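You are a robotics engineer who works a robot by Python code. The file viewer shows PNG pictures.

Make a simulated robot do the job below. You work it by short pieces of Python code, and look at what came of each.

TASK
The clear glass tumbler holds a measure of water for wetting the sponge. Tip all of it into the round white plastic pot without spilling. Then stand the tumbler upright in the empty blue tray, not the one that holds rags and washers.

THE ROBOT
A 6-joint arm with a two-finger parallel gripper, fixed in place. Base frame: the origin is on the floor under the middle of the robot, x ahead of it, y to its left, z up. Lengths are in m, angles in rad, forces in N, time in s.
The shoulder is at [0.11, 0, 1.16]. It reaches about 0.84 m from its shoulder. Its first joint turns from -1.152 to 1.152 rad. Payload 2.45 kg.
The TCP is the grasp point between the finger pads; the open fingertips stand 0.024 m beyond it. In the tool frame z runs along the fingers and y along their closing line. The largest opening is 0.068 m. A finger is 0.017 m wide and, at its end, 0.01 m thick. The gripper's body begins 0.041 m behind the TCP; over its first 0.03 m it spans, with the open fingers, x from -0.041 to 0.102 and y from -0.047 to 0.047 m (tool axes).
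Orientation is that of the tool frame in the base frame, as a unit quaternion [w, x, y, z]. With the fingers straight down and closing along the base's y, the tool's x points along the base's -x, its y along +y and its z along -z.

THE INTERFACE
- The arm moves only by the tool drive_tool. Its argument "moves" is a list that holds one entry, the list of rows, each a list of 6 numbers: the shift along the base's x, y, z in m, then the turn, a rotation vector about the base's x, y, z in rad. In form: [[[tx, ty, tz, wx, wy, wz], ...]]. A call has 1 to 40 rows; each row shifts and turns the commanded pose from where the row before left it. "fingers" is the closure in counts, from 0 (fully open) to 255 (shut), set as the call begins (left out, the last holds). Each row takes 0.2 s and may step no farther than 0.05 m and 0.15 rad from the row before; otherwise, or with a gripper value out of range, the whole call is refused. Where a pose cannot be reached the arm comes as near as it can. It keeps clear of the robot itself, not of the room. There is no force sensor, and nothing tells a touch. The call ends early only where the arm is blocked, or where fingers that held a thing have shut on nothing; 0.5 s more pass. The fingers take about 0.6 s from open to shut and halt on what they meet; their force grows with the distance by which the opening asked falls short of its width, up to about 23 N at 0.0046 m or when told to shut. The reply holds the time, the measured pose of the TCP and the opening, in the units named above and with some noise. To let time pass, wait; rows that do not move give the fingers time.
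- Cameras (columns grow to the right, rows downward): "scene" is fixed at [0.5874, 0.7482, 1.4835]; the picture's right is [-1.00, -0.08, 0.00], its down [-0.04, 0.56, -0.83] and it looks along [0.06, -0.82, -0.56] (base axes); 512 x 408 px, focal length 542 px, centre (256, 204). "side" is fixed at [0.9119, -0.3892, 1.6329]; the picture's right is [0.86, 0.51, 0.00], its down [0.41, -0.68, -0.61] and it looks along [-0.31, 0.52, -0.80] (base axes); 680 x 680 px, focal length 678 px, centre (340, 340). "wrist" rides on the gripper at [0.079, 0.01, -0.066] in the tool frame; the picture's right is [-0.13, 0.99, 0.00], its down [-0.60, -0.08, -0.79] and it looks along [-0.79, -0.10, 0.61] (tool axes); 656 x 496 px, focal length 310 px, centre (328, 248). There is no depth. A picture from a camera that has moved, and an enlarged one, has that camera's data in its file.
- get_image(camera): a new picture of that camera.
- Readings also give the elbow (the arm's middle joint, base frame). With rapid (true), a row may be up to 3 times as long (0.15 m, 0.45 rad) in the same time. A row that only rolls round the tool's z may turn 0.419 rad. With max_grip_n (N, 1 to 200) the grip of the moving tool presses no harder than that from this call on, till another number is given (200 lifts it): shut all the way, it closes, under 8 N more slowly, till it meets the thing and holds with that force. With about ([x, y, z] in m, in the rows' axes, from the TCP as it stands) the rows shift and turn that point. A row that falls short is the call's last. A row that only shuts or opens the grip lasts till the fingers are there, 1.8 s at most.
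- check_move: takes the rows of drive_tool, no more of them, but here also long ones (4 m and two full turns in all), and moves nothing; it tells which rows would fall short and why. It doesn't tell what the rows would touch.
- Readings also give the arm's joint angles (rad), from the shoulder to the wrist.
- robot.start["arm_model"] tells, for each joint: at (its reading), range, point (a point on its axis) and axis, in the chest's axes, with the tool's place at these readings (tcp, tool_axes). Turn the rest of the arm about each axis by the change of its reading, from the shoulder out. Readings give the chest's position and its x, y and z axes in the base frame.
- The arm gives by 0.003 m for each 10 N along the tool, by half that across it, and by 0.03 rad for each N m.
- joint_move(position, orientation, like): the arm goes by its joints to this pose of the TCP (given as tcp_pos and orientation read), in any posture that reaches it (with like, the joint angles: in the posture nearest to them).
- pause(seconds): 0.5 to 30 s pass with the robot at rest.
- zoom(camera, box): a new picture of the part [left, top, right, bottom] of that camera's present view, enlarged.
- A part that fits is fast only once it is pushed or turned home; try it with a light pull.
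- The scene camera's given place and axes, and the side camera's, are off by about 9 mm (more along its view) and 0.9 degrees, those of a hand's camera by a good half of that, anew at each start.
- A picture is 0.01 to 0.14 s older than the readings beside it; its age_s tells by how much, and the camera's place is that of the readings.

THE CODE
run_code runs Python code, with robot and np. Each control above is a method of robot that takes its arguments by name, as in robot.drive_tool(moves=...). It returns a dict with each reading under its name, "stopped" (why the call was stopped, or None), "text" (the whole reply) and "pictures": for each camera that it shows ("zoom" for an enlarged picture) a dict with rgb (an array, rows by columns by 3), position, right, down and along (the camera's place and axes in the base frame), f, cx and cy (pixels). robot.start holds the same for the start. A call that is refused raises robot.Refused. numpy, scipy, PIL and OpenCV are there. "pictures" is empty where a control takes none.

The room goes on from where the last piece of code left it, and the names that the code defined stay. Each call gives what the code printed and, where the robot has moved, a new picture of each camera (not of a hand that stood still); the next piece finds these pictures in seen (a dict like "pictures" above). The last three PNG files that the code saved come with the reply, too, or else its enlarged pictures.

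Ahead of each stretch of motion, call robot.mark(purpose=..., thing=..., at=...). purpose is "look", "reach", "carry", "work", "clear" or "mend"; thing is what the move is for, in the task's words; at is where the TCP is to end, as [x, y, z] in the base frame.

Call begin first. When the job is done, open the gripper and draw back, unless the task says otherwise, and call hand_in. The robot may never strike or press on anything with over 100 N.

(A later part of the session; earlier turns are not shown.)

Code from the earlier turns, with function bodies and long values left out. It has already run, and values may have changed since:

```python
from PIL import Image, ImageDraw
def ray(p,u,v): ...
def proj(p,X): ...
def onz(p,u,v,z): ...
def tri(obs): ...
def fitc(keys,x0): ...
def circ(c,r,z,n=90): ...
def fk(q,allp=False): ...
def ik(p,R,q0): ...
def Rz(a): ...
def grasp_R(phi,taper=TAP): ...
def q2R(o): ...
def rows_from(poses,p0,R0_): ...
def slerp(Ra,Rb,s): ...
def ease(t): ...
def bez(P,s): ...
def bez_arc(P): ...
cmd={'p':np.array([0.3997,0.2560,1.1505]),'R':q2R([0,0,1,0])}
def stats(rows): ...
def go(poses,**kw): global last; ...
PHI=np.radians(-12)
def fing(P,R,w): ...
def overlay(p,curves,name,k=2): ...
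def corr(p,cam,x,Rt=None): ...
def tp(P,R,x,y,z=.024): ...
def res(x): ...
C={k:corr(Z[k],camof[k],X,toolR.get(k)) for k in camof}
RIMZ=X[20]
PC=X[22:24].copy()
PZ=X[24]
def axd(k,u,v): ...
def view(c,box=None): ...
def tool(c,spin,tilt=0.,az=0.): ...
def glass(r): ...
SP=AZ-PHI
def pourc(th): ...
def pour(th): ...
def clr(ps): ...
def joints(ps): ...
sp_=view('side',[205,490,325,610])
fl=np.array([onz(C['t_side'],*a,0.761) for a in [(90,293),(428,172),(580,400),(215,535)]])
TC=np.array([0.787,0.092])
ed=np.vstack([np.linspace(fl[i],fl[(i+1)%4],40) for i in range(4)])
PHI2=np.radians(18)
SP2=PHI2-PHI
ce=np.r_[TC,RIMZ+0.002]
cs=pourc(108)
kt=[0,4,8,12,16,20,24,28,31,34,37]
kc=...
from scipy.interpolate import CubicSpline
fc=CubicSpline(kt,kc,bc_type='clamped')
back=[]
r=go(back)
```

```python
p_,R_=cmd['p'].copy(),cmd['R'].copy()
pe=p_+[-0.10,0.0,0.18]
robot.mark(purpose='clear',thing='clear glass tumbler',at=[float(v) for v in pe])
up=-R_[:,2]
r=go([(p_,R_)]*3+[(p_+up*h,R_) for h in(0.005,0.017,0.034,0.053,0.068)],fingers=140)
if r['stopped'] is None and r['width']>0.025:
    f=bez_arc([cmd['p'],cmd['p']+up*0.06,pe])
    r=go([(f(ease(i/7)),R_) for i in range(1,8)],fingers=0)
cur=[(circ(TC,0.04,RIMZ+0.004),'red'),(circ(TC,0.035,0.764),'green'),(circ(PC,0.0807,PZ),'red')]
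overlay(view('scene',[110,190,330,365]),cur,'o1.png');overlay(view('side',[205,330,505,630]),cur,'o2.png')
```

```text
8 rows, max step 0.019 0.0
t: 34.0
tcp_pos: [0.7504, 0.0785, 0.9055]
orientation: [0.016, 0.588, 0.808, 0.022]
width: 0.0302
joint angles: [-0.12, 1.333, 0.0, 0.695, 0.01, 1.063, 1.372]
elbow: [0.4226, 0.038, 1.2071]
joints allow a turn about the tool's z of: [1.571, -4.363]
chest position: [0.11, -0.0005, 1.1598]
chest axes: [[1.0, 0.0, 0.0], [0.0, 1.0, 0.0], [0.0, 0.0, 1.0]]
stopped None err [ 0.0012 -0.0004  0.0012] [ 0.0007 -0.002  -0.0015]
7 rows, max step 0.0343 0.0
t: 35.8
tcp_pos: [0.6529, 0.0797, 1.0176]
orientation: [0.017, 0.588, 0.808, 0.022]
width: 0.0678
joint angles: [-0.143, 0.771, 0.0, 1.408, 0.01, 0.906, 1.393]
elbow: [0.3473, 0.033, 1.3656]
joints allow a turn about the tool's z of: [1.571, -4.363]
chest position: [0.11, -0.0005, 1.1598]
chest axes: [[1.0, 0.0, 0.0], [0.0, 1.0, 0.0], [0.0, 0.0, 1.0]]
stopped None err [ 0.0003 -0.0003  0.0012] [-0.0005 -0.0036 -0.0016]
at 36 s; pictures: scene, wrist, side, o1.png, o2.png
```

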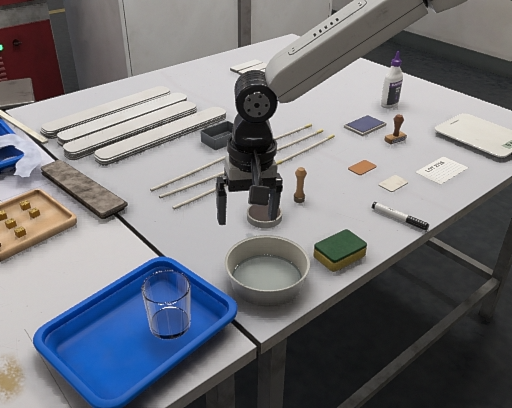

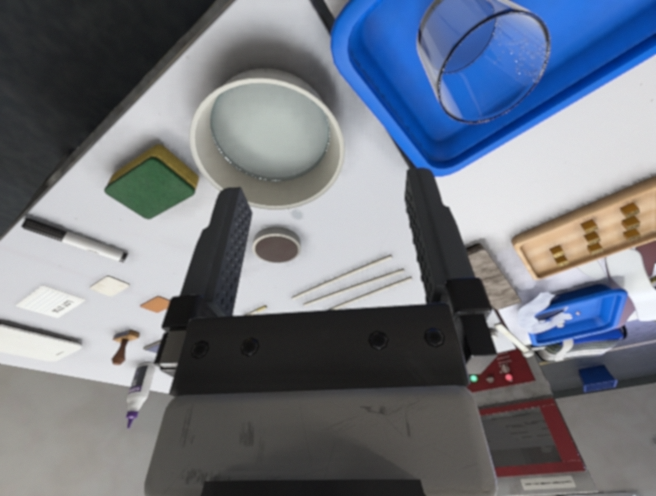

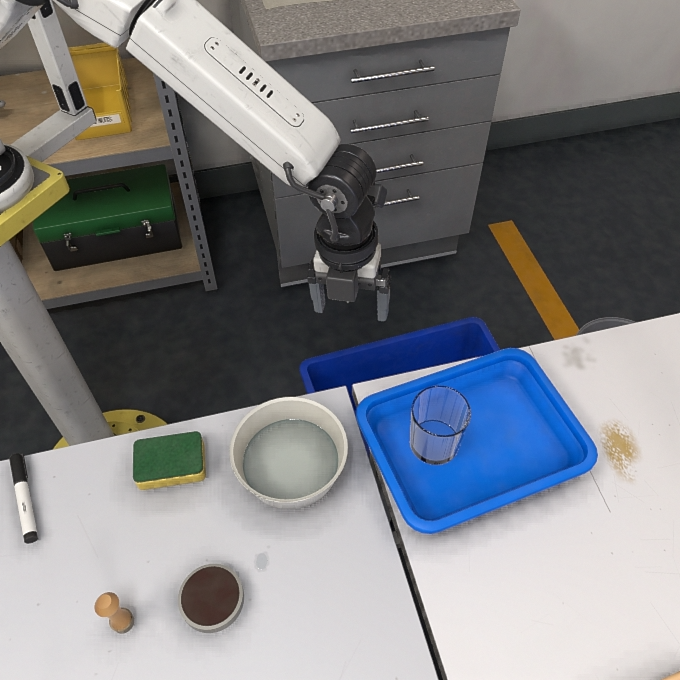

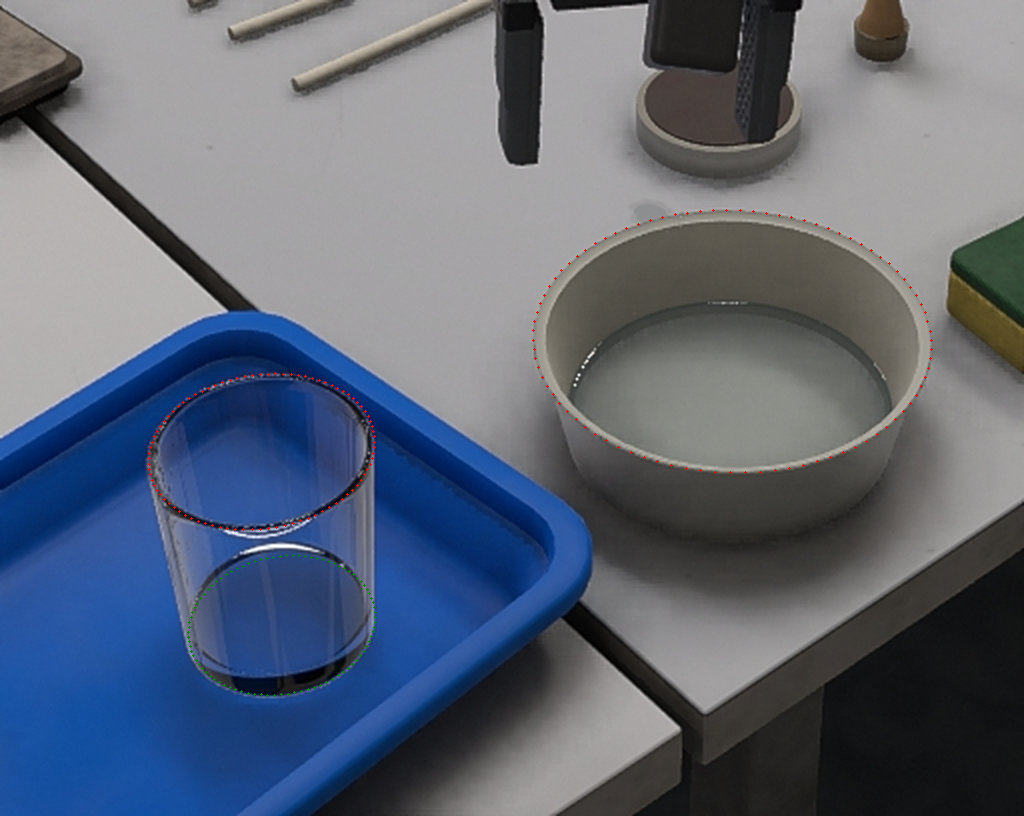

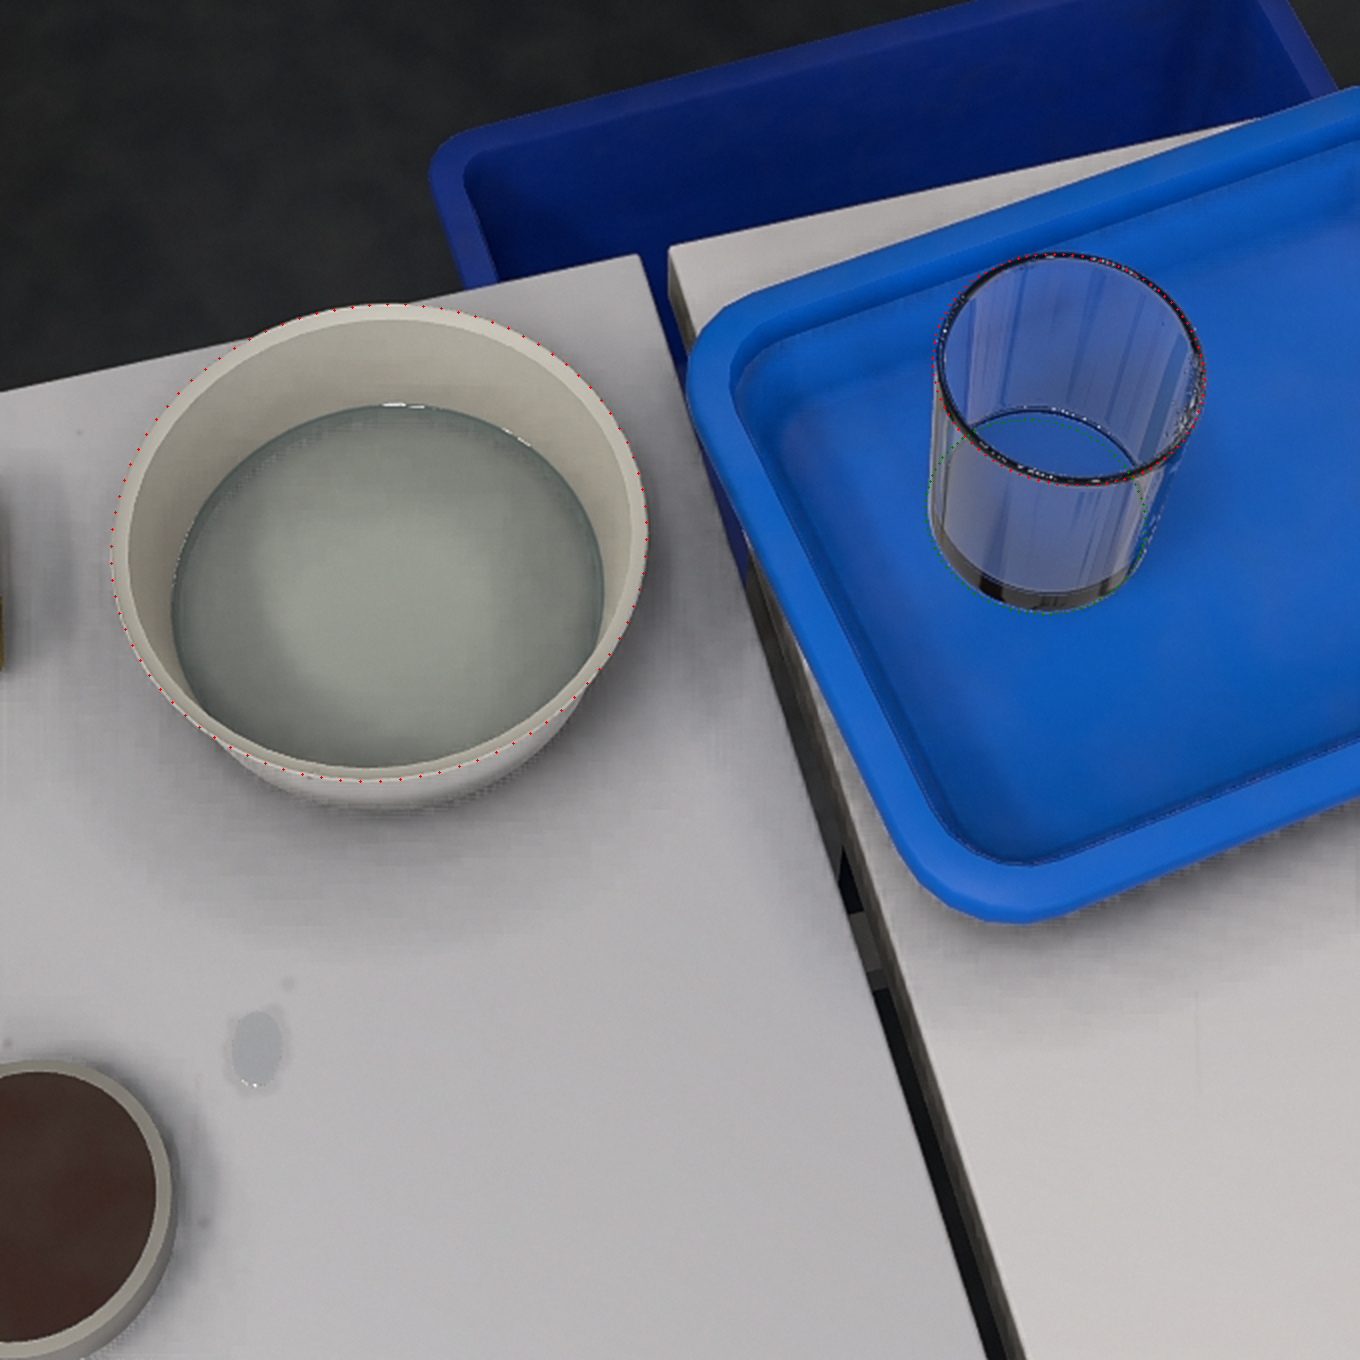

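Request:
hand_in()

```text
Handed in.
```

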